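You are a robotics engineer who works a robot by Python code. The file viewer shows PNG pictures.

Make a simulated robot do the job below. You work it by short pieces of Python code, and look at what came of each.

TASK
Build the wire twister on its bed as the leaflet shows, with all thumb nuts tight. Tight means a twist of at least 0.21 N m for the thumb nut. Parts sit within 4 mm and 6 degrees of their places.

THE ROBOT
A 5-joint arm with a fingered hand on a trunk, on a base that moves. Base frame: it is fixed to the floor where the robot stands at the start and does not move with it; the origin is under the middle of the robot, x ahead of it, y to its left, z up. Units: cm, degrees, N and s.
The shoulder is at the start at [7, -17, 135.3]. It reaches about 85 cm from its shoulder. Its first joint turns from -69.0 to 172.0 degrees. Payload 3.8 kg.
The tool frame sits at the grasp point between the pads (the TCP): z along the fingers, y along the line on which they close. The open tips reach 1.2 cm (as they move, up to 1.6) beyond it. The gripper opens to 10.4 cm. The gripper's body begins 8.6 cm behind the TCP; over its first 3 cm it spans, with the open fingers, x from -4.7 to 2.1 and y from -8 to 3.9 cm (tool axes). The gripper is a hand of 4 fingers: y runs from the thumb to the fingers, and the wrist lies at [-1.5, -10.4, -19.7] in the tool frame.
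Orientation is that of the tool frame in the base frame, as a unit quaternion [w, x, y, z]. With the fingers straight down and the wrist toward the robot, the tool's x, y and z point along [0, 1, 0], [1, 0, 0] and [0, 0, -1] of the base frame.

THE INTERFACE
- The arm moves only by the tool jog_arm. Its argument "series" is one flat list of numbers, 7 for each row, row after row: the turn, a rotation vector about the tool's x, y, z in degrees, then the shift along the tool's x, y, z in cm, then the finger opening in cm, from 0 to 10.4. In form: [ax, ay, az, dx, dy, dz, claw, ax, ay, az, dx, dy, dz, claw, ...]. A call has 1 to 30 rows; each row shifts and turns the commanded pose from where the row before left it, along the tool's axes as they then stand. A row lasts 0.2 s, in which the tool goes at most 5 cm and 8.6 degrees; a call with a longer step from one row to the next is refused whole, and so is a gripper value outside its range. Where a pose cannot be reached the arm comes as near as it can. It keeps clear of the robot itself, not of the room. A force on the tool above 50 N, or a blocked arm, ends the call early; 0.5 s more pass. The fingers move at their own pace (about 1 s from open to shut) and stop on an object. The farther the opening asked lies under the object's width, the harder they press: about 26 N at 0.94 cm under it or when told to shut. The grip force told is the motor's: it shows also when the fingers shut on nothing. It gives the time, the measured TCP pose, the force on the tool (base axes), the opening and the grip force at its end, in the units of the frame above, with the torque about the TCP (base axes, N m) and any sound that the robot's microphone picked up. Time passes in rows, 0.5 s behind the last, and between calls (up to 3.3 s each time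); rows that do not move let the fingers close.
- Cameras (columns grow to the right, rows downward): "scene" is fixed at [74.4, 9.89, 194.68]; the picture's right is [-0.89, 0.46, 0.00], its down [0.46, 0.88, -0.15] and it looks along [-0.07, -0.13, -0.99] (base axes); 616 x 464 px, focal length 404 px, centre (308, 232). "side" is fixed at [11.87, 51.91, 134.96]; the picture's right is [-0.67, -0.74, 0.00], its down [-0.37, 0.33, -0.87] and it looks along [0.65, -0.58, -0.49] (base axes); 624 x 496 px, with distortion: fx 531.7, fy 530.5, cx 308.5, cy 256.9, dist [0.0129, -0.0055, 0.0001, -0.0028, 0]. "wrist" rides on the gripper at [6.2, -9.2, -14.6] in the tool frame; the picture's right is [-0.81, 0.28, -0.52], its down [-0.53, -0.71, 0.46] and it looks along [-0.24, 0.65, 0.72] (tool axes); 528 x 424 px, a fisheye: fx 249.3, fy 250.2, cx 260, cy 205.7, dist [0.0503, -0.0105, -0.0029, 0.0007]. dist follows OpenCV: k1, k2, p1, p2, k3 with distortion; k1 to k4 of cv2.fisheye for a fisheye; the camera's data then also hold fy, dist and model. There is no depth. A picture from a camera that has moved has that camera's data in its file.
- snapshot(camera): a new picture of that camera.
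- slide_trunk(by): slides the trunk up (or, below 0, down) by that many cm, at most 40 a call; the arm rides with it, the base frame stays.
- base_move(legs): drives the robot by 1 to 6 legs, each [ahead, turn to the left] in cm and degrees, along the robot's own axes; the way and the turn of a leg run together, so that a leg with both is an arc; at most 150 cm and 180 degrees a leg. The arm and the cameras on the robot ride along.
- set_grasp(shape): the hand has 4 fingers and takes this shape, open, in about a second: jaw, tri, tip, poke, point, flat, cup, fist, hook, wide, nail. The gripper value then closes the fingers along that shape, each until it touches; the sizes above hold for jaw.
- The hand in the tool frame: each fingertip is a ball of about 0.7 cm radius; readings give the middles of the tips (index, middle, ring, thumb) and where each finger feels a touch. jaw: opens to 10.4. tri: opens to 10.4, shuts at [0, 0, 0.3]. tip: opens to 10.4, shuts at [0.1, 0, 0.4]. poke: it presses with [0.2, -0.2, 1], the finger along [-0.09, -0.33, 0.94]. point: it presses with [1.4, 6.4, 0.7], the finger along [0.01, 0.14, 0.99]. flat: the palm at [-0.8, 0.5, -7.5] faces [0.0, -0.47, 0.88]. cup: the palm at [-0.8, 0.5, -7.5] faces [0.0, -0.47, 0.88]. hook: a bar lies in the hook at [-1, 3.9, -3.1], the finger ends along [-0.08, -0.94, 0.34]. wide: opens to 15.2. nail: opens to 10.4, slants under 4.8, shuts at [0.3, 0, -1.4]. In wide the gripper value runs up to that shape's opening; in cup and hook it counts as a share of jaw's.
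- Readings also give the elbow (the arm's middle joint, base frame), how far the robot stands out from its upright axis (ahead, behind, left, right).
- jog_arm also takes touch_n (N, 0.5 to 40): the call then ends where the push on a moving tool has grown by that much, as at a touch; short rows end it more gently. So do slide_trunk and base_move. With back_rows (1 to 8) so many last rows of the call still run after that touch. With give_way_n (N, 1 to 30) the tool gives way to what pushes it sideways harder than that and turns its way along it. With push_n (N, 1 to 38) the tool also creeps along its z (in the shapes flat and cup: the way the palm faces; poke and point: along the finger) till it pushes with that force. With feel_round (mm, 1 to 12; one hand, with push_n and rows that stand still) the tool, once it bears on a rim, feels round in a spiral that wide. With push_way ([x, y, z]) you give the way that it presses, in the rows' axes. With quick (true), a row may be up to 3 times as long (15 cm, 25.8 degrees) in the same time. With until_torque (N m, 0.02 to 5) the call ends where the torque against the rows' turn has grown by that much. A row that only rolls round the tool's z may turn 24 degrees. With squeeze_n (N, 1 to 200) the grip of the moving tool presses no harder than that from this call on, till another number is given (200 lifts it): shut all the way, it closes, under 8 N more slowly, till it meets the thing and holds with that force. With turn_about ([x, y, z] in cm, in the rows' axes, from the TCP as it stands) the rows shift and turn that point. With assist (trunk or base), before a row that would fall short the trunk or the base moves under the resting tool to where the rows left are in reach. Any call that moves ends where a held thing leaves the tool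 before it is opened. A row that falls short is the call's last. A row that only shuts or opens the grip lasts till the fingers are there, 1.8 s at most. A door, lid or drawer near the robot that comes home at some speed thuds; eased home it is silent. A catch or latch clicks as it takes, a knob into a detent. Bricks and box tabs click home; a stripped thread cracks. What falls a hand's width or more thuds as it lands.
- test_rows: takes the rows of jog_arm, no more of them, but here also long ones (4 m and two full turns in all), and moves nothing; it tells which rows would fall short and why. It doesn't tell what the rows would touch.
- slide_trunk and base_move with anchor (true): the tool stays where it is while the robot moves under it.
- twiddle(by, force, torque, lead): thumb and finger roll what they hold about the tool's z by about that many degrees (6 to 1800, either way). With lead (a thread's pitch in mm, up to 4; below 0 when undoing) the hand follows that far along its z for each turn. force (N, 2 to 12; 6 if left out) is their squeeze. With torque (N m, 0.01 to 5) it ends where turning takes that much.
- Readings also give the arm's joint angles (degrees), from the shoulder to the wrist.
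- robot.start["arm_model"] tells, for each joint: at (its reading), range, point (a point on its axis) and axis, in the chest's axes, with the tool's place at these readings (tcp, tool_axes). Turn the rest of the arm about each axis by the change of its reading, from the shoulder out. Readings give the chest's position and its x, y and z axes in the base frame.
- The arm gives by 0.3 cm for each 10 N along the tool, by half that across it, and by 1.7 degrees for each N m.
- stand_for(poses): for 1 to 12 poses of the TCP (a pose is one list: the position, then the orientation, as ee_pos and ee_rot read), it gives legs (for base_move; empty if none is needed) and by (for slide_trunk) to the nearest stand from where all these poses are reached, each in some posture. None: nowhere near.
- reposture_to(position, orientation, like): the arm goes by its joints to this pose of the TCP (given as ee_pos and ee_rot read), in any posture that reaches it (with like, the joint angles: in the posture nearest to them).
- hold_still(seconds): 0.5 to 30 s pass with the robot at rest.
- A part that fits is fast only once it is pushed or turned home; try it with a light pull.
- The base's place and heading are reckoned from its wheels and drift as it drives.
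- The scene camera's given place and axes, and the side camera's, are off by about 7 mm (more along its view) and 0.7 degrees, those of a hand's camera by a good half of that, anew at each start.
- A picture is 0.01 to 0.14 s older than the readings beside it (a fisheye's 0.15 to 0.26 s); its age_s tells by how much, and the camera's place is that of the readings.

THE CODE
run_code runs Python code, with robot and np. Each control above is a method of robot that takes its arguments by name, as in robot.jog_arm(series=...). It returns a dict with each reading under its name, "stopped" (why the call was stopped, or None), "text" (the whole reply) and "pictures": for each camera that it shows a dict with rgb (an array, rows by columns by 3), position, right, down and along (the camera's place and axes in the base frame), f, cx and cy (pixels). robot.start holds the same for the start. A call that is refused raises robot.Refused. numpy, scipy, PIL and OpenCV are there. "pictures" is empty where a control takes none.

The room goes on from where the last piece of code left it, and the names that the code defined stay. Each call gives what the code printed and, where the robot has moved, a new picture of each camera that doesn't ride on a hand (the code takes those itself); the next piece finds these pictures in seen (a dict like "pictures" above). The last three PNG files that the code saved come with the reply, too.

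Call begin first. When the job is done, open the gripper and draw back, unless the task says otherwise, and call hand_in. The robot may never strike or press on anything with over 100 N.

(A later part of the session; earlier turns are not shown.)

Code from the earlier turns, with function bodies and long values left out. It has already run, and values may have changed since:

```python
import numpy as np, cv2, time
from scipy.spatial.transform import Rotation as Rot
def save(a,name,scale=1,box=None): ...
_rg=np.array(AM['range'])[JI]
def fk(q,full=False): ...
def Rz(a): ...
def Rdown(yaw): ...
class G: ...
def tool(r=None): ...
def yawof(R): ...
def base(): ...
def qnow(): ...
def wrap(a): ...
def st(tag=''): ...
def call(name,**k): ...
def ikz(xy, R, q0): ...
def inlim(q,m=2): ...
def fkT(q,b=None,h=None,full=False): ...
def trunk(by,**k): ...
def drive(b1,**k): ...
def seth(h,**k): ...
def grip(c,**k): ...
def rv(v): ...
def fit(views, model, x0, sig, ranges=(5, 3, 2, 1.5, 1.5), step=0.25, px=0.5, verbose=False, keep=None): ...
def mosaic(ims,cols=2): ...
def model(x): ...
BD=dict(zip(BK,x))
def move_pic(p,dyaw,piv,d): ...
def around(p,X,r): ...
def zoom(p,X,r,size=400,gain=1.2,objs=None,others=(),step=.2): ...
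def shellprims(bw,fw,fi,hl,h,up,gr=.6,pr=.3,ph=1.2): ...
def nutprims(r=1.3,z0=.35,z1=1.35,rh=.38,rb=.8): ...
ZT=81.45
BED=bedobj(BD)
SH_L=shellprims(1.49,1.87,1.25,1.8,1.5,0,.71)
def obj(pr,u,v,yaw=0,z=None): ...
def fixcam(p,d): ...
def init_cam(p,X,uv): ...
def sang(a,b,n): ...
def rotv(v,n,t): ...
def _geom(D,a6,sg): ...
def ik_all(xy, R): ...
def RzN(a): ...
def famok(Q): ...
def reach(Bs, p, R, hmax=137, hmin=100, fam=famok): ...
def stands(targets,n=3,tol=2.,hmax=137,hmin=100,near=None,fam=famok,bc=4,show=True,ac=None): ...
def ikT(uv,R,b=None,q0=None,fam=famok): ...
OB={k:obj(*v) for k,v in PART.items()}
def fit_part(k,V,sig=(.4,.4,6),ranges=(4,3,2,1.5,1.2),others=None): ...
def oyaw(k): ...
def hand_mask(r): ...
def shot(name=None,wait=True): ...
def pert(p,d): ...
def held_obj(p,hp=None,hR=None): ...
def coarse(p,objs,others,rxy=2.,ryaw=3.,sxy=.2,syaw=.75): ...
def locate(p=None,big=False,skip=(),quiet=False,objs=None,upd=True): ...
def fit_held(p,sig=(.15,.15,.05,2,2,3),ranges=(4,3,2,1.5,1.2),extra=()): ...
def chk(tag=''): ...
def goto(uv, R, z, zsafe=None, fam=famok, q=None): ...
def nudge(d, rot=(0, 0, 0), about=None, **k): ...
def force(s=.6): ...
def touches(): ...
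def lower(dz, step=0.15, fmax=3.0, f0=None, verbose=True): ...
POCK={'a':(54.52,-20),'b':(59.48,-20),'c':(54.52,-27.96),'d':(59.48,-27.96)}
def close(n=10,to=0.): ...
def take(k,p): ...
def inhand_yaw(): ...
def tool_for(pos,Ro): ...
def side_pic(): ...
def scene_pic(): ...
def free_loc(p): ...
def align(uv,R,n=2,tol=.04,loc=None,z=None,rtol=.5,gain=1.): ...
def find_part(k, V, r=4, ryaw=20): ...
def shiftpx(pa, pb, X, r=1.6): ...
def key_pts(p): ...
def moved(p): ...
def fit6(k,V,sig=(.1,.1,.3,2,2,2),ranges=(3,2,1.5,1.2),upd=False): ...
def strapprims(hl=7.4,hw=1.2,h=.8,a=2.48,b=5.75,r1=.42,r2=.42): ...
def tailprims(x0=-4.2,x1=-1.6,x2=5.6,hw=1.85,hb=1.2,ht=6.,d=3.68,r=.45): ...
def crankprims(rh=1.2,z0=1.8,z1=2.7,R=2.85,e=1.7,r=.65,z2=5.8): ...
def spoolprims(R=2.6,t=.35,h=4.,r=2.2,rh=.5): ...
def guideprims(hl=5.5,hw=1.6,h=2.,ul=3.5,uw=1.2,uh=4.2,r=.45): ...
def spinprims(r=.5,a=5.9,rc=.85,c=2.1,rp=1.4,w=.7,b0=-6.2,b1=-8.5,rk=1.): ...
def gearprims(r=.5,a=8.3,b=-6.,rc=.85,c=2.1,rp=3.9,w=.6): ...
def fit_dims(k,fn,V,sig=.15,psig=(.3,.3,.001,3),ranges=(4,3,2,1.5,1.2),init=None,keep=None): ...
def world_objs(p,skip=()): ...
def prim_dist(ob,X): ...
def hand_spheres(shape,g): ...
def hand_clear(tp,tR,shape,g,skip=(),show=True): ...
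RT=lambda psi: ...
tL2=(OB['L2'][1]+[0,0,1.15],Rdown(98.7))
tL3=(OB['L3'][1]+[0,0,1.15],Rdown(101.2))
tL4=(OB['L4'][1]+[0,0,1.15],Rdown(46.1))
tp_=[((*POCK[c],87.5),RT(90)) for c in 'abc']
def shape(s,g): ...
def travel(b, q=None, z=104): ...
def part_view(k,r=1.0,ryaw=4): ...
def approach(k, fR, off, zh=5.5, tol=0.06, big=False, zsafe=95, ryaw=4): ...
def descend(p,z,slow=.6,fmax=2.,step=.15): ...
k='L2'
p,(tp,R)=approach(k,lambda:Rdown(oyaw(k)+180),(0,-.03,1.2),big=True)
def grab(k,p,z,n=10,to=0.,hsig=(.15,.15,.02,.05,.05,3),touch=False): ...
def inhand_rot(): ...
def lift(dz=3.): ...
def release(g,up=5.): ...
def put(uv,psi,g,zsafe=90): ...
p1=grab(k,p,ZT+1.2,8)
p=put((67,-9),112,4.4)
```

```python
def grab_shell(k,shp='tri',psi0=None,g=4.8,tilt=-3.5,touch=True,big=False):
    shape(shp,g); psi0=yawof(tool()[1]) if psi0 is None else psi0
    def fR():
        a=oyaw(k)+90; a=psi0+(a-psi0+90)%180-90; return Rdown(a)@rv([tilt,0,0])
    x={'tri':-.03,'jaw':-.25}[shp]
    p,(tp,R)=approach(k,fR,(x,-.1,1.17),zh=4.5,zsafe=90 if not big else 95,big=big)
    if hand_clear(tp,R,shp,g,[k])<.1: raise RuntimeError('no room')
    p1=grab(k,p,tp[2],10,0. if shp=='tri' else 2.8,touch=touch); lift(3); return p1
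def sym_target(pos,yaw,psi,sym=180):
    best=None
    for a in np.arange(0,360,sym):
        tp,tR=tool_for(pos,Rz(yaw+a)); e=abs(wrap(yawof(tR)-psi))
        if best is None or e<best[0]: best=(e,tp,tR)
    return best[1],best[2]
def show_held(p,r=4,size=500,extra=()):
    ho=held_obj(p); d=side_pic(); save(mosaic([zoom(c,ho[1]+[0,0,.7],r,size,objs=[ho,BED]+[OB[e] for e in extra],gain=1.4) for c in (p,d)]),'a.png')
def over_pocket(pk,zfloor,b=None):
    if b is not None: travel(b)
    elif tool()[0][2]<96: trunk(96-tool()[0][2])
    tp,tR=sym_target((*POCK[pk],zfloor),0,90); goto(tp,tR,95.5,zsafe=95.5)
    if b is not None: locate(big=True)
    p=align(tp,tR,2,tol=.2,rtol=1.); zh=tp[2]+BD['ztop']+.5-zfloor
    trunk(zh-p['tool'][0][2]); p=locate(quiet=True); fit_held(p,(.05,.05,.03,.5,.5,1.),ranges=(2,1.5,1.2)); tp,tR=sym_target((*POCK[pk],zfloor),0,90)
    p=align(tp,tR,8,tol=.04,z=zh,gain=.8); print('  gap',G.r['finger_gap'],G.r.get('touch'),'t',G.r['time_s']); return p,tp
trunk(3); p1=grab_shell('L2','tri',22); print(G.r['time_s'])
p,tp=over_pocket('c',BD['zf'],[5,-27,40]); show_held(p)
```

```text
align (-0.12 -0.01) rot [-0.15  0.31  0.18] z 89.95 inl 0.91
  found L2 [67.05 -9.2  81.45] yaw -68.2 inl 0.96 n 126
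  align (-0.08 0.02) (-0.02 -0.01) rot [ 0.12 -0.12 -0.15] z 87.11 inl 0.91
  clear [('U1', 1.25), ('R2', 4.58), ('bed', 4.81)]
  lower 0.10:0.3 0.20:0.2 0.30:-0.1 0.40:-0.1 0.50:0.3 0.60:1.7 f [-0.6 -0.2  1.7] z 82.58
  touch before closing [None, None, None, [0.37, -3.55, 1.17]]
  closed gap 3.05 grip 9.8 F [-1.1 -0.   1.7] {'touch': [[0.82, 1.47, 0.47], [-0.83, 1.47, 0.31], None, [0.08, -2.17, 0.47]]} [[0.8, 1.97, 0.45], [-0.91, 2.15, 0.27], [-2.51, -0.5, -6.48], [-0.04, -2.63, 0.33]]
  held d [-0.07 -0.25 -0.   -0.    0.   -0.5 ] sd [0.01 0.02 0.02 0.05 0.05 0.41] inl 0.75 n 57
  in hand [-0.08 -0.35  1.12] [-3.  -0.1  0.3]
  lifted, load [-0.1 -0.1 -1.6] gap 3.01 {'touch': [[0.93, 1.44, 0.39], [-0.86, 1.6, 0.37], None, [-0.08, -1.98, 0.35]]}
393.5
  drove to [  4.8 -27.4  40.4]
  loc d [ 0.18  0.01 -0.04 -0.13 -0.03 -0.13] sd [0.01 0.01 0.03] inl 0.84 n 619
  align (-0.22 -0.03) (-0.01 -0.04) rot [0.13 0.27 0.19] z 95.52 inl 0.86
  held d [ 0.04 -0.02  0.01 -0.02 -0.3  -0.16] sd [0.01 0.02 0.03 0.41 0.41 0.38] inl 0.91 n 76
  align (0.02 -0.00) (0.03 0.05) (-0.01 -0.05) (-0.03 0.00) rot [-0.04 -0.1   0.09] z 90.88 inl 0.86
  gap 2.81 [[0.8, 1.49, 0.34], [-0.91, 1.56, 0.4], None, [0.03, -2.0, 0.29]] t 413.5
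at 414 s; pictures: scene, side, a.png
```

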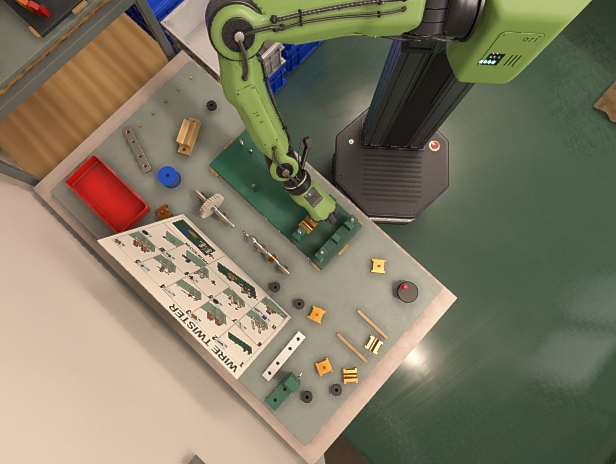

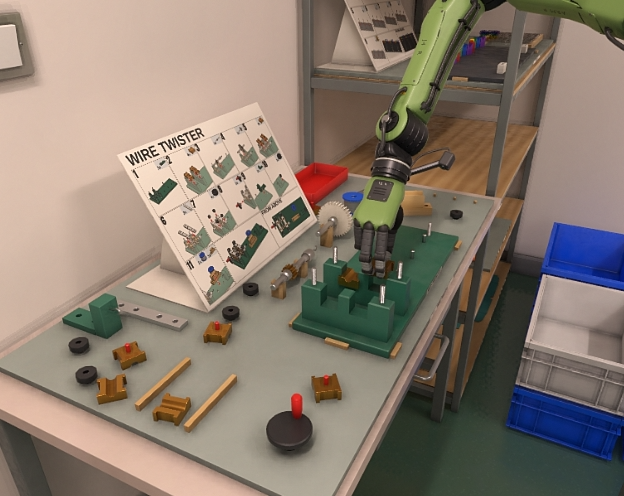

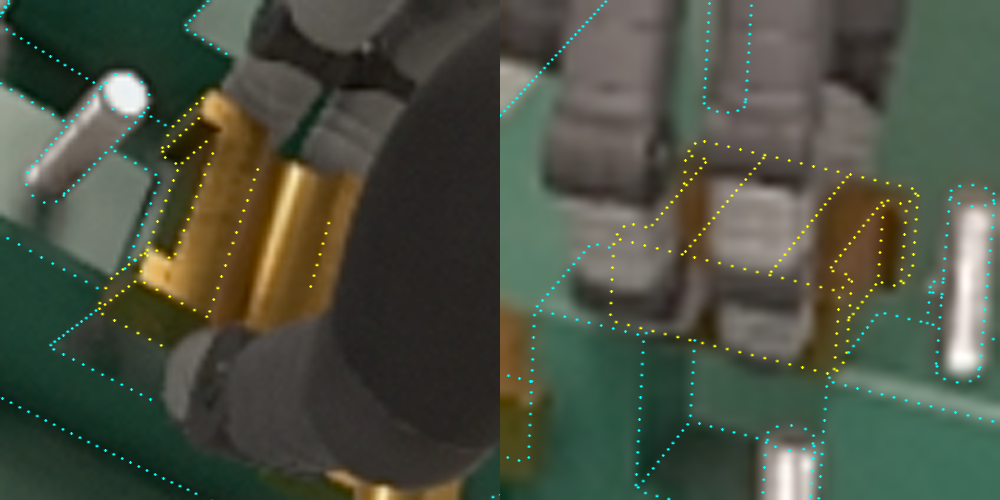

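```python
def seat(p,tp,first=1.1,fmax=3.,g=4.6,over=.35):
    # lower into the place; let go only if it went all the way
    z0=p['tool'][0][2]; tot=z0-tp[2]; d,f=lower(min(first,tot+over),.2,fmax,f0=G.f0)
    if f[2]<fmax and np.hypot(*f[:2])<2.5*fmax and tot-d>.5: d2,f=lower(tot-d-.3,.4,fmax,f0=G.f0); d+=d2
    if f[2]<fmax and np.hypot(*f[:2])<2.5*fmax and tot-d+over>.01: d2,f=lower(tot-d+over,.12,fmax,f0=G.f0); d+=d2
    print('  short by %.2f'%(tot-d),touches()); return tot-d
def finish(k,pos,yaw=0,g=4.6,up=6.5,r=4):
    release(g,up); OB[k]=obj(OB[k][0],pos[0],pos[1],yaw,pos[2]); p=locate(skip=[k],quiet=True); d=side_pic(); fit6(k,[p,d]); o=OB[k]
    save(mosaic([zoom(c,o[1]+[0,0,.7],r,500,objs=[o],others=[v for n,v in OB.items() if n!=k],gain=1.5) for c in (p,d)]),'a.png')
s_=seat(p,tp)
if s_<.25: finish('L2',(*POCK['c'],BD['zf']))
else: show_held(locate())
```

```text
lower 0.20:0.6 0.40:0.8 0.60:0.3 0.80:0.8 1.00:-0.2 1.10:0.5 f [-0.7  0.3  0.5] z 89.70
  lower 0.40:0.2 0.80:-0.1 1.20:0.5 1.60:-0.2 2.00:0.5 2.02:0.8 f [-0.2  0.1  0.8] z 87.74
  lower 0.12:0.4 0.24:3.4 f [ 0.1 -0.   3.4] z 87.58
  short by 0.06 {'touch': [[0.87, 1.49, 0.39], [-0.88, 1.62, 0.38], None, [0.02, -2.15, 0.42]]}
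  fit6 L2 [ 0.07  0.02 -0.02 -0.1  -0.24 -0.11] sd [0.03 0.04 0.06 0.85 1.02 0.43] inl 0.89 n 87
at 435 s; pictures: scene, side, a.png
```

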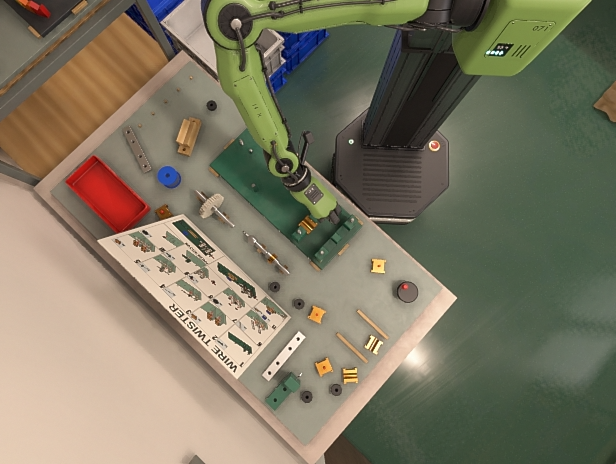

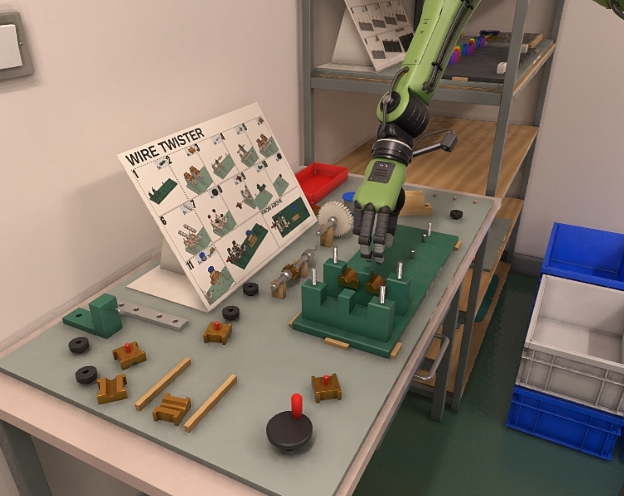

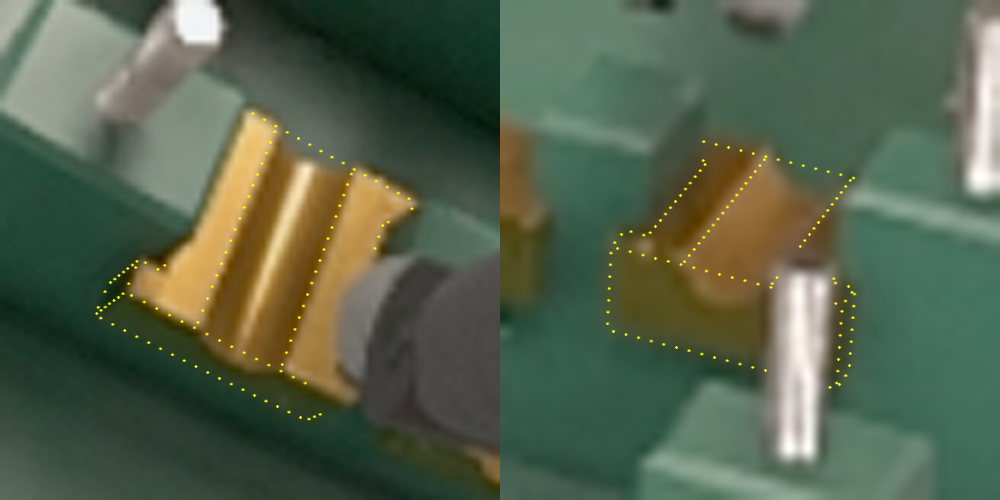

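```python
def relocate(k,psi0,uv,psi1,big=True,g=4.1):
    shape('tip',g)
    def fR():
        a=oyaw(k); return Rdown(psi0+(a-psi0+90)%180-90)
    p,(tp,R)=approach(k,fR,(0,-.03,1.2),big=big)
    if hand_clear(tp,R,'tip',g,[k])<.1: raise RuntimeError('no room')
    grab(k,p,ZT+1.2,8); lift(6); return put(uv,psi1,4.4)
travel([11,-9,50]); relocate('L3',101,(66.5,-9),112)
trunk(3); p1=grab_shell('L3','tri',22)
p,tp=over_pocket('a',BD['zf'],[5,-27,40]); show_held(p)
```

```text
drove to [11.4 -8.7 49.7]
  loc d [-0.43  0.28 -0.03  0.02  0.06  0.3 ] sd [0.02 0.02 0.02] inl 0.92 n 672
  align (0.82 -0.35) (-0.02 0.05) rot [0.06 0.01 0.17] z 95.02 inl 0.93
  found L3 [70.57  6.59 81.45] yaw -78.3 inl 0.95 n 125
  align (-0.05 0.05) (0.04 0.03) rot [ 0.2   0.05 -0.06] z 88.19 inl 0.94
  clear [('R2', 2.27), ('R1', 2.75), ('L4', 5.51)]
  lower 0.15:0.1 0.30:-0.2 0.45:0.4 0.60:-0.3 f [ 0.2 -0.  -0.3] z 82.57
  closed gap 2.55 grip 7.7 F [-0.1 -0.2  0.1] {'touch': [[0.06, 1.36, 0.46], None, None, [-0.05, -1.63, 0.3]]} [[-0.01, 1.83, 0.44], [-0.88, -0.27, -5.89], [-2.56, -0.51, -6.59], [-0.03, -2.2, 0.28]]
  held d [-0.01 -0.15  0.   -0.   -0.    0.07] sd [0.01 0.02 0.02 0.05 0.05 0.31] inl 0.91 n 96
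  in hand [-0.05 -0.2   1.13] [  0.1   0.1 -90.2]
  lifted, load [ 0.1  0.1 -1.2] gap 2.71 {'touch': [[0.03, 1.38, 0.4], None, None, [0.0, -1.65, 0.3]]}
  clear [('R2', 2.62), ('bed', 2.64), ('U1', 4.65)]
  lower 0.12:-0.1 0.24:-0.1 0.36:0.3 0.48:0.8 0.60:2.1 f [ 0.3 -0.5  2.1] z 82.57
  left at [66.71 -9.21 81.45] -68.2
  found L3 [66.65 -9.16 81.45] yaw -68.7 inl 0.93 n 120
  align (-0.18 -0.10) rot [ 0.05 -0.31 -0.09] z 89.91 inl 0.90
  found L3 [66.68 -9.15 81.45] yaw -69.0 inl 0.94 n 120
  align (-0.20 -0.14) (0.05 -0.04) rot [-0.29  0.04  0.05] z 87.14 inl 0.89
  clear [('U1', 1.57), ('R2', 4.41), ('bed', 4.96)]
  lower 0.10:0.1 0.20:-0.2 0.30:-0.3 0.40:-0.3 0.50:-0.0 0.60:2.5 f [ 0.2 -0.7  2.5] z 82.64
  touch before closing [None, None, None, [0.47, -3.55, 1.16]]
  closed gap 3.11 grip 9.9 F [-0.8 -0.2  1.1] {'touch': [[0.83, 1.6, 0.24], [-0.81, 1.59, 0.42], None, [0.09, -1.97, 0.39]]} [[0.81, 2.05, 0.42], [-0.83, 2.1, 0.37], [-2.54, -0.56, -6.41], [-0.03, -2.47, 0.31]]
  held d [-0.04 -0.3   0.   -0.   -0.   -0.63] sd [0.01 0.02 0.02 0.05 0.05 0.4 ] inl 0.92 n 71
  in hand [-0.14 -0.31  1.14] [-3.5 -0.5  0.7]
  lifted, load [ 0.1 -0.  -1.3] gap 3.06 {'touch': [[0.92, 1.68, 0.24], [-0.75, 1.62, 0.34], None, [-0.03, -1.98, 0.28]]}
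  drove to [  4.8 -27.3  41. ]
  loc d [ 0.14 -0.19 -0.16 -0.06 -0.05 -0.25] sd [0.01 0.01 0.02] inl 0.85 n 837
  align (-0.05 0.16) rot [-0.06 -0.01  0.17] z 95.47 inl 0.86
  held d [-0.04 -0.   -0.   -0.12  0.02 -0.23] sd [0.01 0.02 0.03 0.41 0.41 0.4 ] inl 0.93 n 74
  align (-0.03 0.17) (-0.09 0.06) (0.04 0.04) (-0.11 -0.01) (-0.10 -0.01) (0.07 -0.05) (0.04 -0.05) (0.01 -0.02) rot [-0.21 -0.03 -0.06] z 90.85 inl 0.80
  gap 2.98 [[0.86, 1.55, 0.4], [-0.94, 1.62, 0.32], None, [-0.07, -2.02, 0.3]] t 543.1
at 543 s; pictures: scene, side, a.png
```

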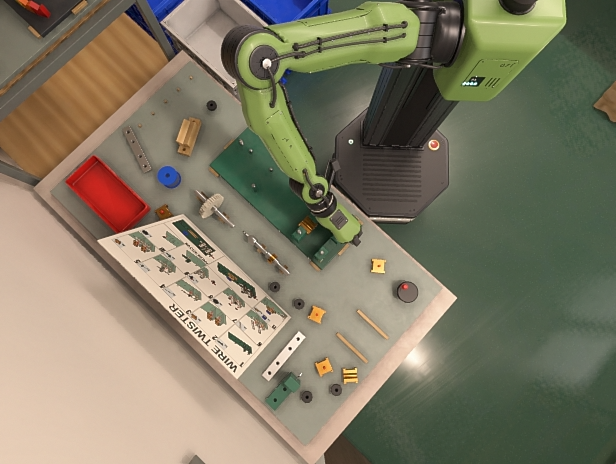

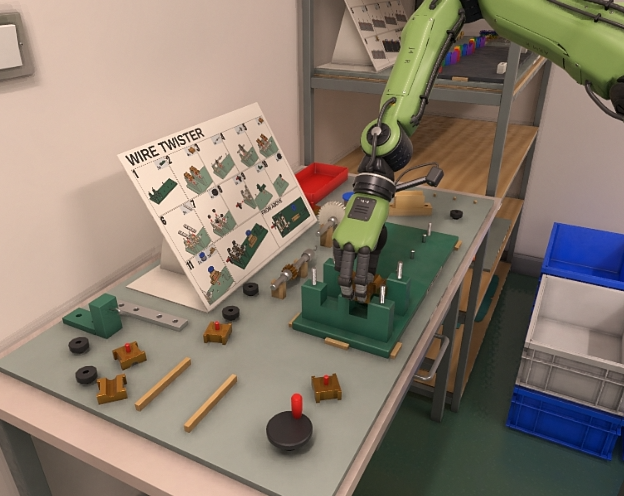

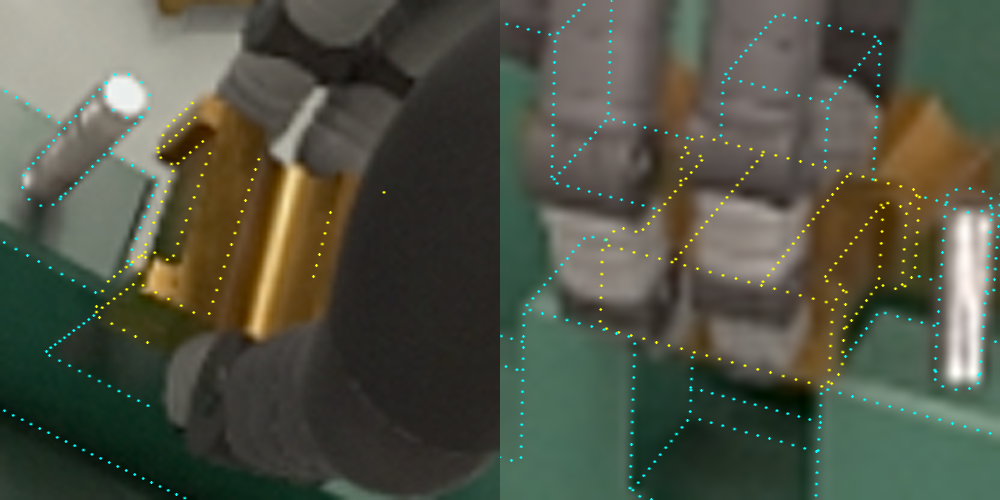

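```python
s_=seat(p,tp)
if s_<.25: finish('L3',(*POCK['a'],BD['zf']))
else: show_held(locate())
```

```text
lower 0.20:0.3 0.40:0.2 0.60:0.2 0.80:0.1 1.00:0.4 1.10:0.2 f [0.2 0.4 0.2] z 89.76
  lower 0.40:0.1 0.80:-0.2 1.20:0.4 1.60:0.1 1.98:0.5 f [-0.5 -0.3  0.5] z 87.85
  lower 0.12:0.3 0.24:0.6 0.36:2.9 0.48:4.6 f [0.1 0.7 4.6] z 87.48
  short by -0.18 {'touch': [[0.95, 1.58, 0.38], [-0.84, 1.57, 0.29], None, [0.01, -1.99, 0.3]]}
  fit6 L3 [ 0.05 -0.02 -0.02 -0.6  -0.13 -0.19] sd [0.04 0.04 0.09 0.81 1.13 0.46] inl 0.91 n 78
at 565 s; pictures: scene, side, a.png
```

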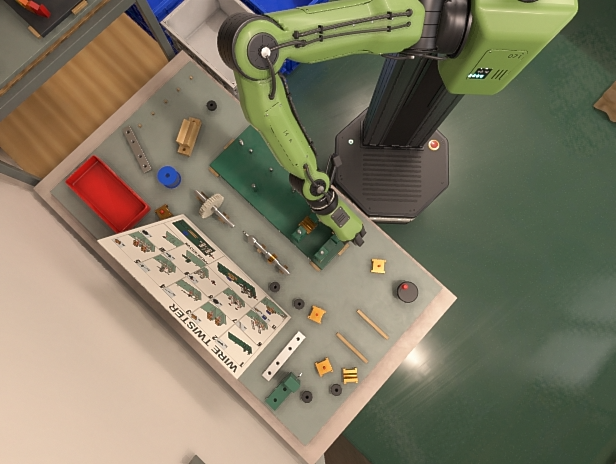

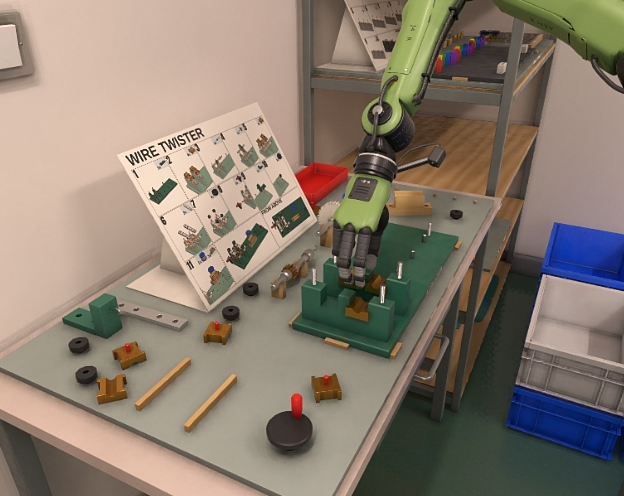

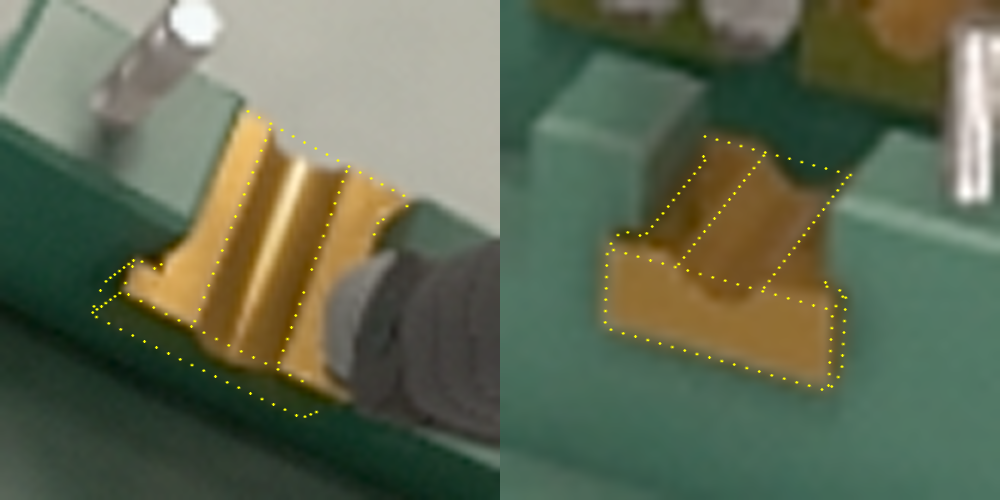

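```python
travel([11,-9,50]); relocate('L4',46,(66,-9),112,g=4.3)
trunk(3); p1=grab_shell('L4','jaw',22)
p,tp=over_pocket('b',BD['zf'],[5,-27,40]); print(G.r['fingertips']); show_held(p)
```

```text
drove to [11.1 -8.7 50.1]
  loc d [-0.22 -0.   -0.02  0.05  0.09  0.18] sd [0.02 0.02 0.04] inl 0.91 n 628
  align (0.06 -0.11) rot [ 0.16 -0.18 -0.24] z 94.98 inl 0.91
  found L4 [80.7   7.36 81.45] yaw 45.6 inl 0.96 n 131
  align (0.08 -0.07) (0.01 0.02) rot [-0.05  0.19 -0.15] z 88.22 inl 0.95
  clear [('N3', 1.75), ('R1', 2.18), ('U2', 3.87)]
  lower 0.15:0.3 0.30:-0.2 0.45:0.2 0.60:0.2 f [-0.1  0.1  0.2] z 82.57
  closed gap 2.56 grip 8.2 F [-0.1 -0.2  0.1] {'touch': [[-0.03, 1.41, 0.29], None, None, [0.02, -1.62, 0.24]]} [[-0.08, 1.83, 0.31], [-0.92, -0.33, -5.78], [-2.44, -0.52, -6.48], [0.05, -2.21, 0.28]]
  held d [-0.01 -0.11  0.   -0.   -0.    0.08] sd [0.01 0.02 0.02 0.05 0.05 0.33] inl 0.87 n 88
  in hand [-0.   -0.11  1.24] [ 0.1  0.1 89.7]
  lifted, load [-0.1 -0.3 -1.4] gap 2.55 {'touch': [[-0.04, 1.43, 0.34], None, None, [0.0, -1.57, 0.24]]}
  clear [('bed', 2.63), ('R2', 2.78), ('U1', 5.19)]
  lower 0.12:0.1 0.24:0.4 0.36:-0.1 0.48:0.4 0.60:1.4 0.72:4.7 f [ 0.  -0.2  4.7] z 82.72
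  left at [66.02 -9.   81.45] 111.6
  found L4 [66.03 -9.02 81.45] yaw 111.6 inl 0.92 n 118
Traceback (most recent call last):
  File "code54", line 3, in <module>
    trunk(3); p1=grab_shell('L4','jaw',22)
                 ~~~~~~~~~~^^^^^^^^^^^^^^^
  File "code50", line 7, in grab_shell
    p,(tp,R)=approach(k,fR,(x,-.1,1.17),zh=4.5,zsafe=90 if not big else 95,big=big)
             ~~~~~~~~^^^^^^^^^^^^^^^^^^^^^^^^^^^^^^^^^^^^^^^^^^^^^^^^^^^^^^^^^^^^^^
  File "code48", line 16, in approach
    tp,R=tg(); goto(tp,R,max(zsafe,tp[2]+zh),zsafe=zsafe)
               ~~~~^^^^^^^^^^^^^^^^^^^^^^^^^^^^^^^^^^^^^^
RuntimeError: trunk too short: 153.7
at 621 s; pictures: scene, side
```

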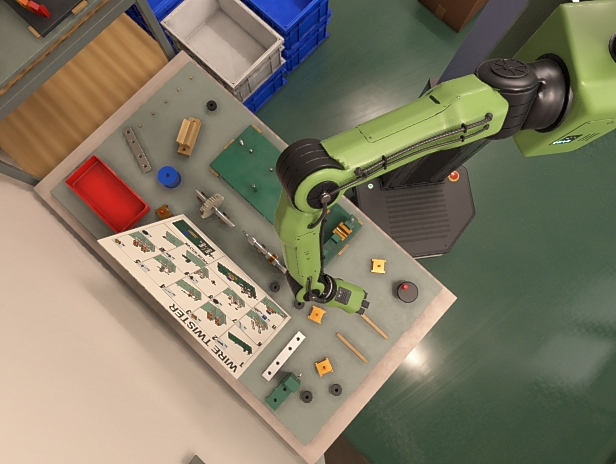

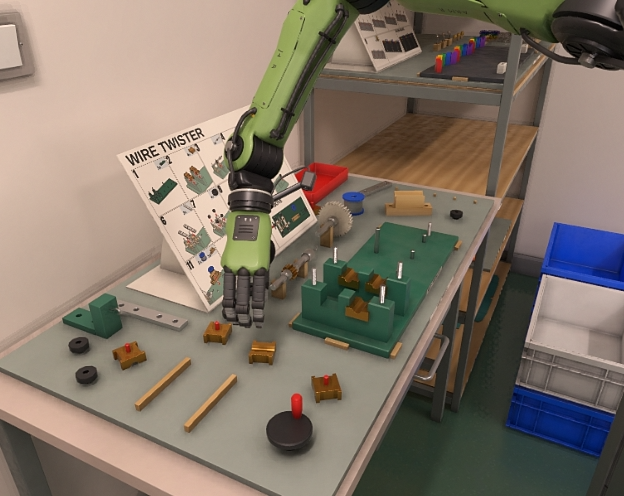

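```python
def ikT(uv,R,b=None,q0=None,fam=famok,near=None):
    b=base() if b is None else np.array(b,float); Z=Rz(-b[2]); xy=(Z@np.r_[np.array(uv[:2])-b[:2],0])[:2]
    if q0 is not None:
        q,e=ikz(xy,Z@R,q0); return q if e<.01 and inlim(q,.5) else None
    i,Q,dz=ik_all(xy[None],(Z@R)[None]); m=fam(Q)&(dz>-62)&(dz<0); Q=Q[m]
    if len(Q)==0: return None
    near=qnow() if near is None else near; mg=np.minimum(Q-_rg[:,0],_rg[:,1]-Q).min(1)
    return ikT(uv,R,b,Q[np.argmin(np.linalg.norm((Q-near)*[2,1,1,.5,.3],axis=1)+np.maximum(0,5-mg)*15)])
print(ikT(OB['L4'][1],RT(21.6)))
p1=grab_shell('L4','jaw',22)
p,tp=over_pocket('b',BD['zf'],[5,-27,40]); print(G.r['fingertips']); show_held(p)
```

```text
[-53.6   91.22 122.36 -50.58 113.96]
  align (-0.20 0.00) rot [-0.08  0.14 -0.04] z 89.98 inl 0.88
  found L4 [66.03 -9.   81.45] yaw 111.2 inl 0.91 n 115
  align (-0.21 0.02) (-0.03 -0.01) rot [-0.13  0.13  0.11] z 87.06 inl 0.89
  clear [('U1', 2.0), ('R2', 4.01), ('bed', 5.36)]
  lower 0.10:-0.1 0.20:-0.0 0.30:-0.2 0.40:0.2 0.50:-0.1 0.60:3.9 f [ 0.5 -0.6  3.9] z 82.54
  touch before closing [None, None, None, [0.32, -3.47, 1.25]]
  closed gap 3.18 grip 10.1 F [-1.5 -0.4  3.2] {'touch': [[0.61, 1.72, 0.25], [-1.0, 1.6, 0.3], [-2.19, 1.61, 0.01], [0.08, -2.21, 0.65]]} [[0.6, 2.2, 0.42], [-1.16, 2.16, 0.37], [-2.79, 1.68, 0.04], [-0.03, -2.51, 0.33]]
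  held d [-0.01 -0.16  0.   -0.   -0.    1.69] sd [0.01 0.02 0.02 0.05 0.05 0.42] inl 0.80 n 56
  in hand [-0.33 -0.25  1.15] [  3.5  -0.1 178.4]
  lifted, load [-0.  -0.2 -1.4] gap 3.16 {'touch': [[0.57, 1.71, 0.21], [-1.18, 1.7, 0.44], [-2.22, 1.69, -0.08], [-0.22, -1.92, 0.33]]}
  drove to [  4.6 -27.4  40.9]
  loc d [ 0.13 -0.04 -0.07 -0.13 -0.05 -0.39] sd [0.01 0.01 0.02] inl 0.87 n 876
  align (-0.04 0.12) rot [0.17 0.01 0.47] z 95.49 inl 0.87
  held d [-0.01 -0.01  0.   -0.24 -0.09 -0.43] sd [0.01 0.03 0.03 0.43 0.42 0.39] inl 0.91 n 68
  align (-0.02 0.08) (0.03 0.04) (-0.03 -0.02) rot [-0.11  0.11  0.03] z 90.89 inl 0.83
  gap 2.67 None t 668.0
[[0.54, 2.17, 0.42], [-1.09, 2.13, 0.34], [-2.82, 2.22, 0.04], [-0.02, -2.18, 0.31]]
at 668 s; pictures: scene, side, a.png
```

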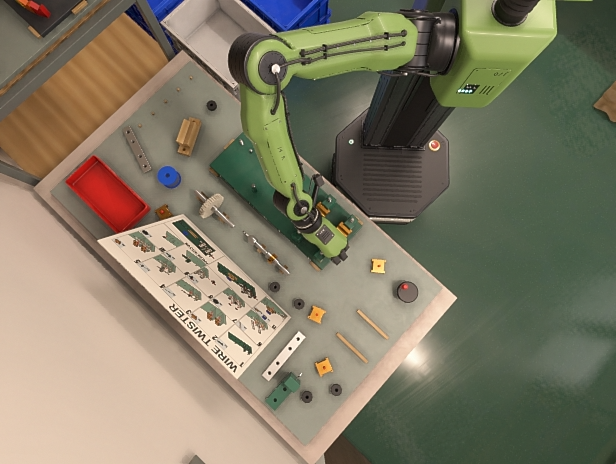

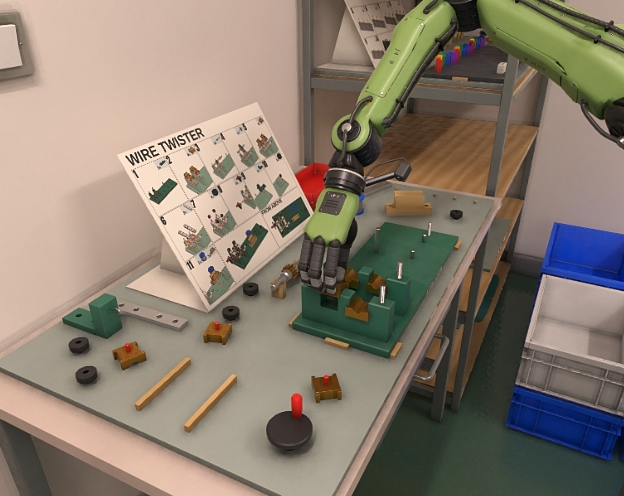

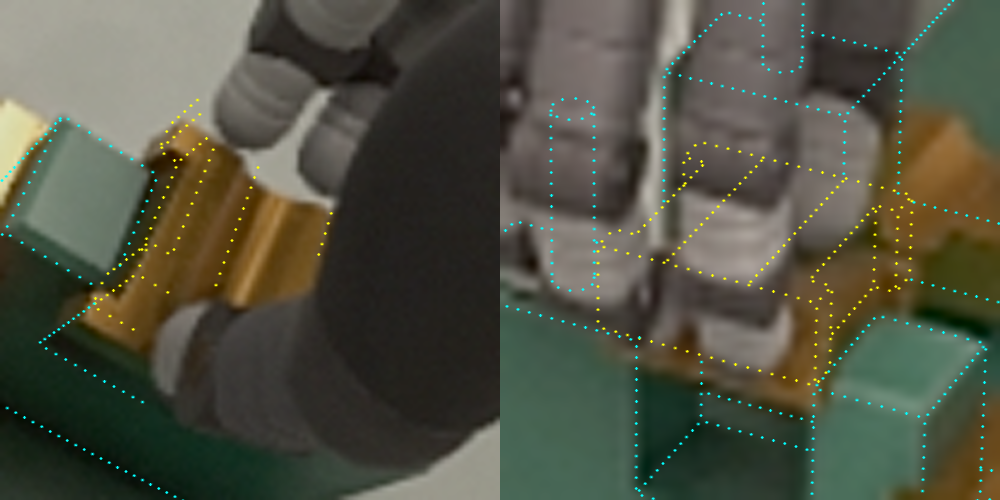

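```python
for nme,k,t in G.log[-9:]:
    ls=[l for l in t.split('\n') if l.startswith(('time','touch','finger_gap','sound','heard'))]; print(nme,ls)
G.held=None; G.f0=np.zeros(3); trunk(5.5); grip(4.6)
OB['L4']=obj(SH_L,*POCK['b'],0,BD['zf']+1.5); p=locate(skip=['L4']); d=side_pic(); o=OB['L4']
save(mosaic([zoom(c,o[1]+[0,0,.7],4,650,gain=1.5) for c in (p,d)]),'a.png')
```

```text
slide_trunk ['time_s: 662.6', 'finger_gap: 3.11', 'touch: [[0.58, 1.76, 0.35], [-1.08, 1.68, 0.29], [-2.26, 1.71, -0.04], [-0.11, -1.91, 0.46]]']
hold_still ['time_s: 663.2', 'finger_gap: 3.11', 'touch: [[0.64, 1.71, 0.25], [-1.07, 1.72, 0.28], [-2.24, 1.7, 0.0], [-0.16, -1.86, 0.44]]']
hold_still ['time_s: 663.7', 'finger_gap: 3.11', 'touch: [[0.62, 1.72, 0.27], [-1.05, 1.76, 0.28], [-2.17, 1.72, 0.04], [-0.2, -1.87, 0.34]]']
jog_arm ['time_s: 664.3', 'finger_gap: 3.11', 'touch: [[0.61, 1.64, 0.31], [-1.18, 1.7, 0.26], [-2.18, 1.71, 0.05], [-0.07, -1.88, 0.4]]']
slide_trunk ['time_s: 665.1', 'finger_gap: 2.96', 'touch: [[0.62, 1.68, 0.39], [-1.08, 1.7, 0.45], [-2.16, 1.85, -0.01], [-0.16, -1.92, 0.39]]']
hold_still ['time_s: 665.6', 'finger_gap: 2.94', 'touch: [[0.57, 1.71, 0.31], [-1.03, 1.64, 0.43], -, [-0.09, -1.87, 0.37]]']
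jog_arm ['time_s: 666.3', 'finger_gap: 3.06', 'touch: [[0.56, 1.71, 0.38], [-1.12, 1.67, 0.41], [-2.15, 1.54, 0.01], [-0.03, -2.01, 0.36]]']
slide_trunk ['time_s: 667.5', 'finger_gap: 2.59']
hold_still ['time_s: 668.0', 'finger_gap: 2.67']
  loc d [-0.04 -0.05 -0.04 -0.09 -0.06  0.08] sd [0.01 0.01 0.02] inl 0.88 n 860
at 671 s; pictures: scene, side, a.png
```

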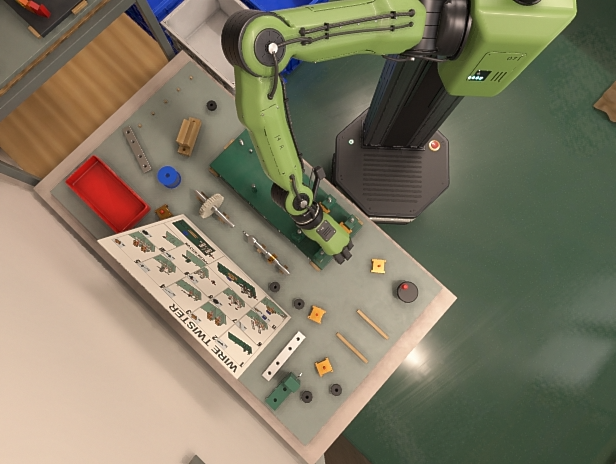

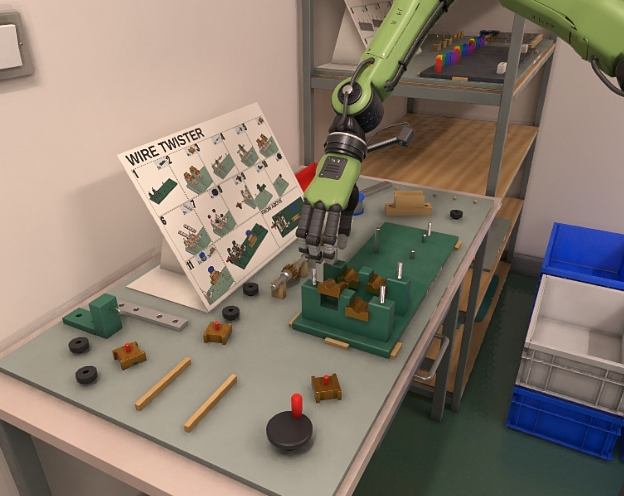

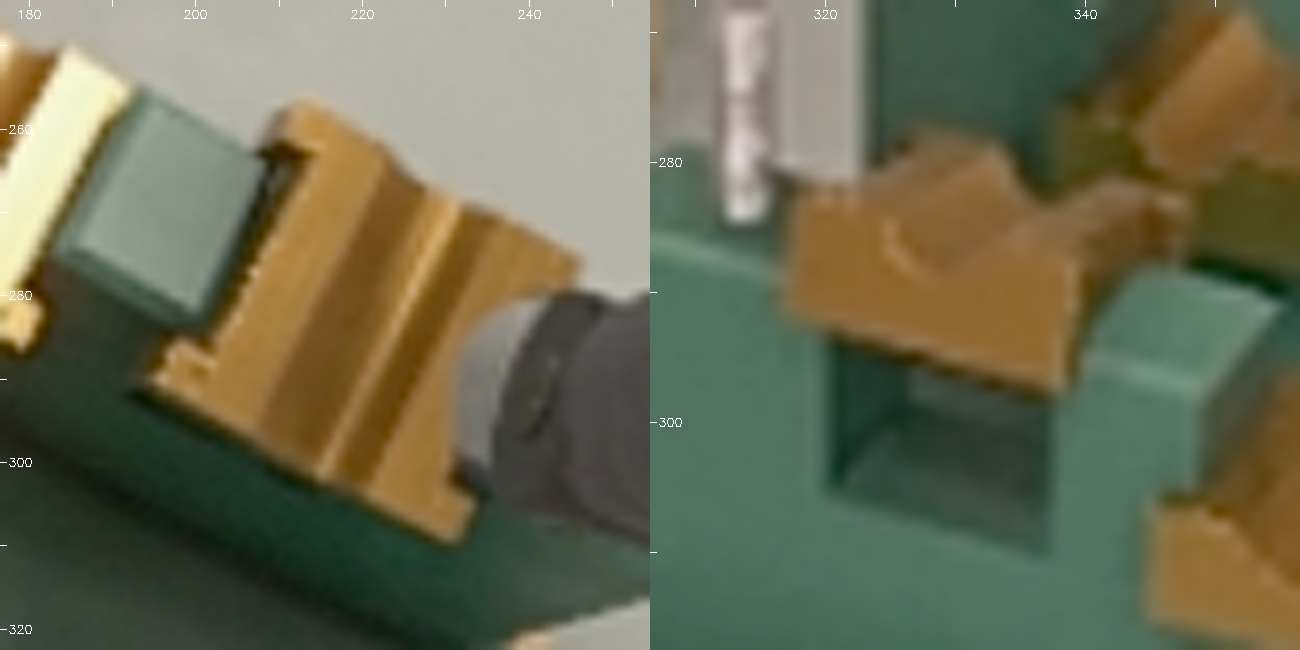

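```python
sp=scene_pic(); best=[]
for pitch in (10,17,24):
  for z in (88.2,88.6):
    Ro=rv([pitch,0,0]); pos0=np.array([59.48,-19.8,z]); mk=lambda x:(SH_L,pos0+x[:3],rv(x[3:])@Ro)
    x,sd,inl,n=fit([p,d],lambda x:[(c,[mk(x)],[BED]) for c in (p,d)],np.zeros(6),[.2,.3,.3,6,3,3],ranges=(5,4,3,2,1.5),step=.15); o=mk(x); best.append((n,o)); print(pitch,o[1],Rot.from_matrix(o[2]).as_rotvec(degrees=True),round(inl,2),round(n))
o=max(best,key=lambda b:b[0])[1]; OB['L4']=o
save(mosaic([zoom(c,o[1],4,500,objs=[o],others=[BED],gain=1.4) for c in (p,d)]),'a.png')
```

```text
10 [ 59.61 -19.65  88.25] [19.26 -0.15  0.07] 0.77 123
10 [ 59.75 -19.82  88.7 ] [19.87 -8.92 -1.22] 0.83 140
17 [ 59.61 -19.65  88.25] [19.47 -0.13  0.07] 0.77 123
17 [ 59.75 -19.82  88.7 ] [20.19 -9.03 -1.16] 0.83 140
24 [ 59.78 -19.6   88.59] [27.11 -8.59 -0.23] 0.81 120
24 [ 59.78 -19.64  88.61] [26.17 -9.23 -0.08] 0.81 120
at 671 s; pictures: a.png
```

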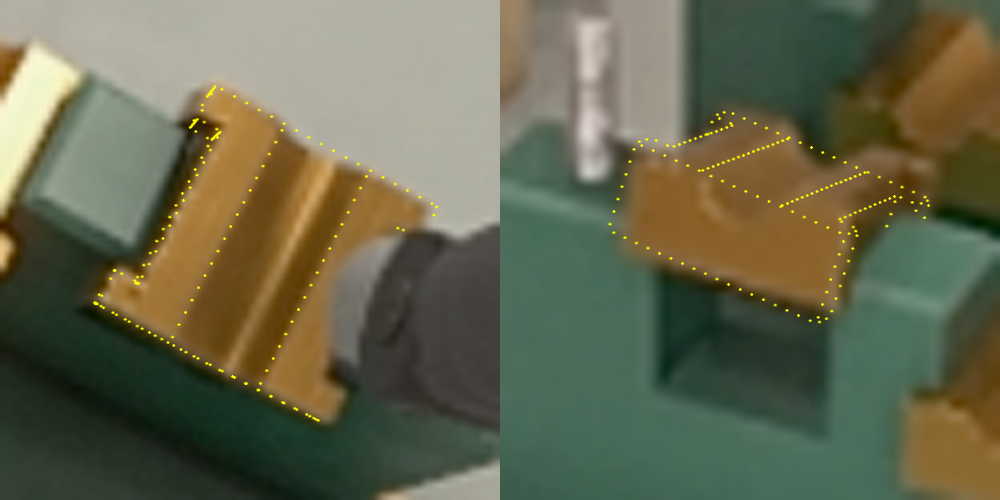

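```python
o=OB['L4']
for fr in (1,.8,.6):
    Rg=rv(Rot.from_matrix(o[2]).as_rotvec(degrees=True)*fr)@Rdown(90); cen=o[1]+o[2]@[0,0,.55]; tg=cen-Rg@[-.03,-.1,.35]; q=ikT(tg,Rg)
    print(fr,tg,q,None if q is None else tg[2]-fk(q)[0][2]); hand_clear(tg,Rg,'tri',4.7,['L4'])
stands([(tg,Rg),((59.45,-19.9,87.2),Rdown(90))],2)
```

```text
1 [ 59.58 -20.03  89.56] [-33.59  99.27 113.75  10.71  65.97] 117.70119178471722
  clear [('bed', 1.31), ('L1', 1.82), ('L3', 2.65)]
0.8 [ 59.59 -20.01  89.56] [-34.89 105.09 113.61  10.56  70.96] 117.43975585448374
  clear [('bed', 1.15), ('L1', 2.04), ('L3', 2.68)]
0.6 [ 59.6  -19.98  89.56] [-36.34 110.77 113.04  11.04  75.79] 117.2869826147463
  clear [('bed', 0.98), ('L1', 2.25), ('L3', 2.64)]
stand [  5. -27.  40.] margin 12.0 clear 18.3 of 739 [([-36, 111, 114, 11, 76], 116), ([-41, 127, 110, 15, 89], 114)]
stand [  2. -15.  40.] margin 12.0 clear 19.3 of 739 [([-46, 96, 94, 28, 58], 126), ([-53, 110, 94, 25, 69], 125)]
at 671 s; pictures: none, as the robot has not moved
```

```python
shape('tri',4.8); fr=.9
Rg=rv(Rot.from_matrix(o[2]).as_rotvec(degrees=True)*fr)@Rdown(90); cen=o[1]+o[2]@[0,0,.55]; tg=cen-Rg@[-.03,-.1,.35]
goto(tg,Rg,96,zsafe=95); p=locate(skip=['L4'],quiet=True); fit6('L4',[p,side_pic()],(.1,.1,.1,3,3,2),upd=True); o=OB['L4']; print(o[1],Rot.from_matrix(o[2]).as_rotvec(degrees=True))
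cen=o[1]+o[2]@[0,0,.55]; tg=cen-Rg@[-.03,-.1,.35]
for dz in (3,2,1,0): hand_clear(tg+[0,0,dz],Rg,'tri',4.8)
show=zoom(p,o[1],4,500,objs=[o],others=[BED],gain=1.4); save(show,'a.png')
```

```text
fit6 L4 [-0.16 -0.1  -0.01 -5.18  6.03  1.1 ] sd [0.02 0.03 0.03 0.67 0.69 0.5 ] inl 0.88 n 147
[ 59.59 -19.91  88.69] [15.01 -2.91 -0.73]
  clear [('L4', 1.09), ('bed', 2.33), ('L1', 3.91)]
  clear [('L4', 0.34), ('bed', 1.77), ('L1', 3.22)]
  clear [('L4', 0.22), ('bed', 1.53), ('L1', 2.54)]
  clear [('L4', 0.48), ('bed', 1.29), ('L1', 1.87)]
at 676 s; pictures: scene, side, a.png
```

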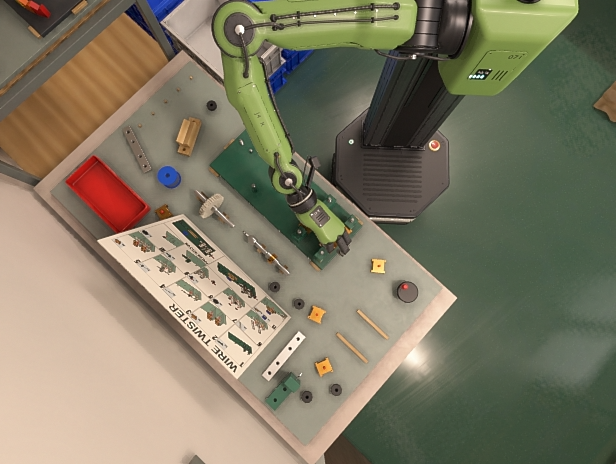

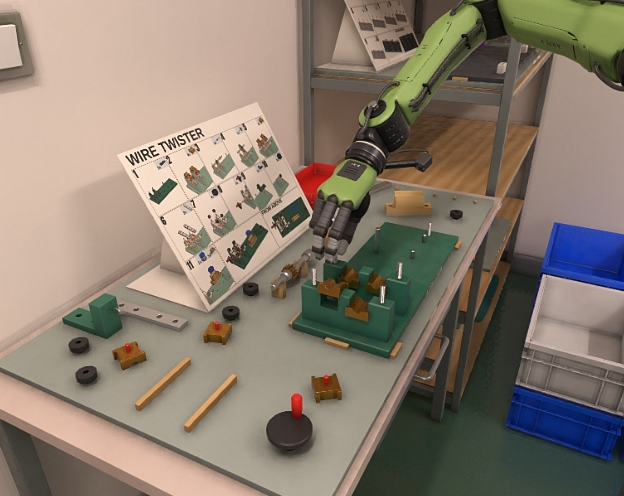

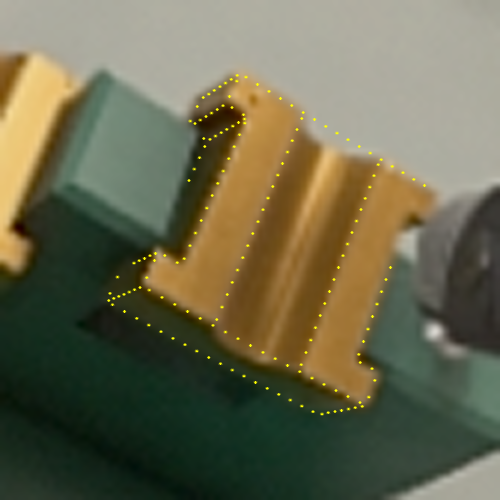

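```python
fit6('L4',[p,side_pic(),scene_pic()],(.1,.1,.1,3,3,2),upd=True); o=OB['L4']; rvv=Rot.from_matrix(o[2]).as_rotvec(degrees=True); print(o[1],rvv)
Rg=rv(rvv)@Rdown(90); cen=o[1]+o[2]@[0,0,.52]; tg=cen-Rg@[-.03,-.1,.35]; grip(5.2)
loc4=lambda:locate(skip=['L4'],quiet=True)
p=align(tg,Rg,4,tol=.06,loc=loc4); d,f=descend(p,tg[2],slow=3.,step=.4); print(touches())
p=loc4(); fit6('L4',[p],(.05,.05,.05,1,1,1)); close(10); take('L4',p); p1=locate(quiet=True); fit_held(p1,(.1,.2,.05,2,2,2)); print(G.hp,inhand_rot())
d0=force(); trunk(.5); print(force()); trunk(1.2); G.f0=force(); print(G.f0,G.r['finger_gap'],touches())
p=locate(quiet=True); fit_held(p,(.1,.1,.1,2,2,2),extra=[dict(side_pic(),tool=p['tool'])]); print(G.hp,inhand_rot()); show_held(p)
```

```text
fit6 L4 [-0.05 -0.04  0.03 -0.71  1.08  0.33] sd [0.02 0.03 0.03 0.65 0.67 0.45] inl 0.85 n 158
[ 59.54 -19.95  88.72] [14.3  -1.79 -0.53]
  align (0.18 -0.15) (-0.03 -0.04) rot [0.17 0.04 0.  ] z 96.12 inl 0.86
  lower 0.80:0.1 1.20:0.4 1.60:-0.3 2.00:0.1 2.40:0.1 2.80:0.2 3.00:-0.2 f [-0.2  0.2 -0.2] z 89.62
{}
  fit6 L4 [-0.05  0.    0.02  0.13  0.51  0.  ] sd [0.02 0.03 0.03 0.53 0.55 0.36] inl 0.90 n 92
  closed gap 2.98 grip 10.1 F [ 0.3 -0.1 -0.2] {'touch': [[0.76, 1.7, 0.42], [-0.85, 1.65, 0.38], None, [0.02, -1.95, 0.34]]} [[0.79, 2.25, 0.41], [-0.78, 2.14, 0.37], [-2.52, -0.62, -6.39], [-0.01, -2.59, 0.35]]
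  held d [ 0.06  0.01 -0.01  1.15  0.61 -0.07] sd [0.02 0.04 0.05 0.82 0.72 0.41] inl 0.87 n 72
[ 0.02 -0.16  0.91] [-1.   0.7  0.1]
[-0.24 -0.14 -1.3 ]
[ 0.05  0.1  -1.08] 2.94 {'touch': [[0.8, 1.7, 0.45], [-0.73, 1.66, 0.46], None, [-0.07, -1.91, 0.24]]}
  held d [ 0.01 -0.03 -0.07 -0.76 -1.65  0.13] sd [0.02 0.03 0.05 0.64 0.7  0.38] inl 0.81 n 89
[ 0.02 -0.19  0.84] [-0.3 -0.9 -0. ]
at 699 s; pictures: scene, side, a.png
```

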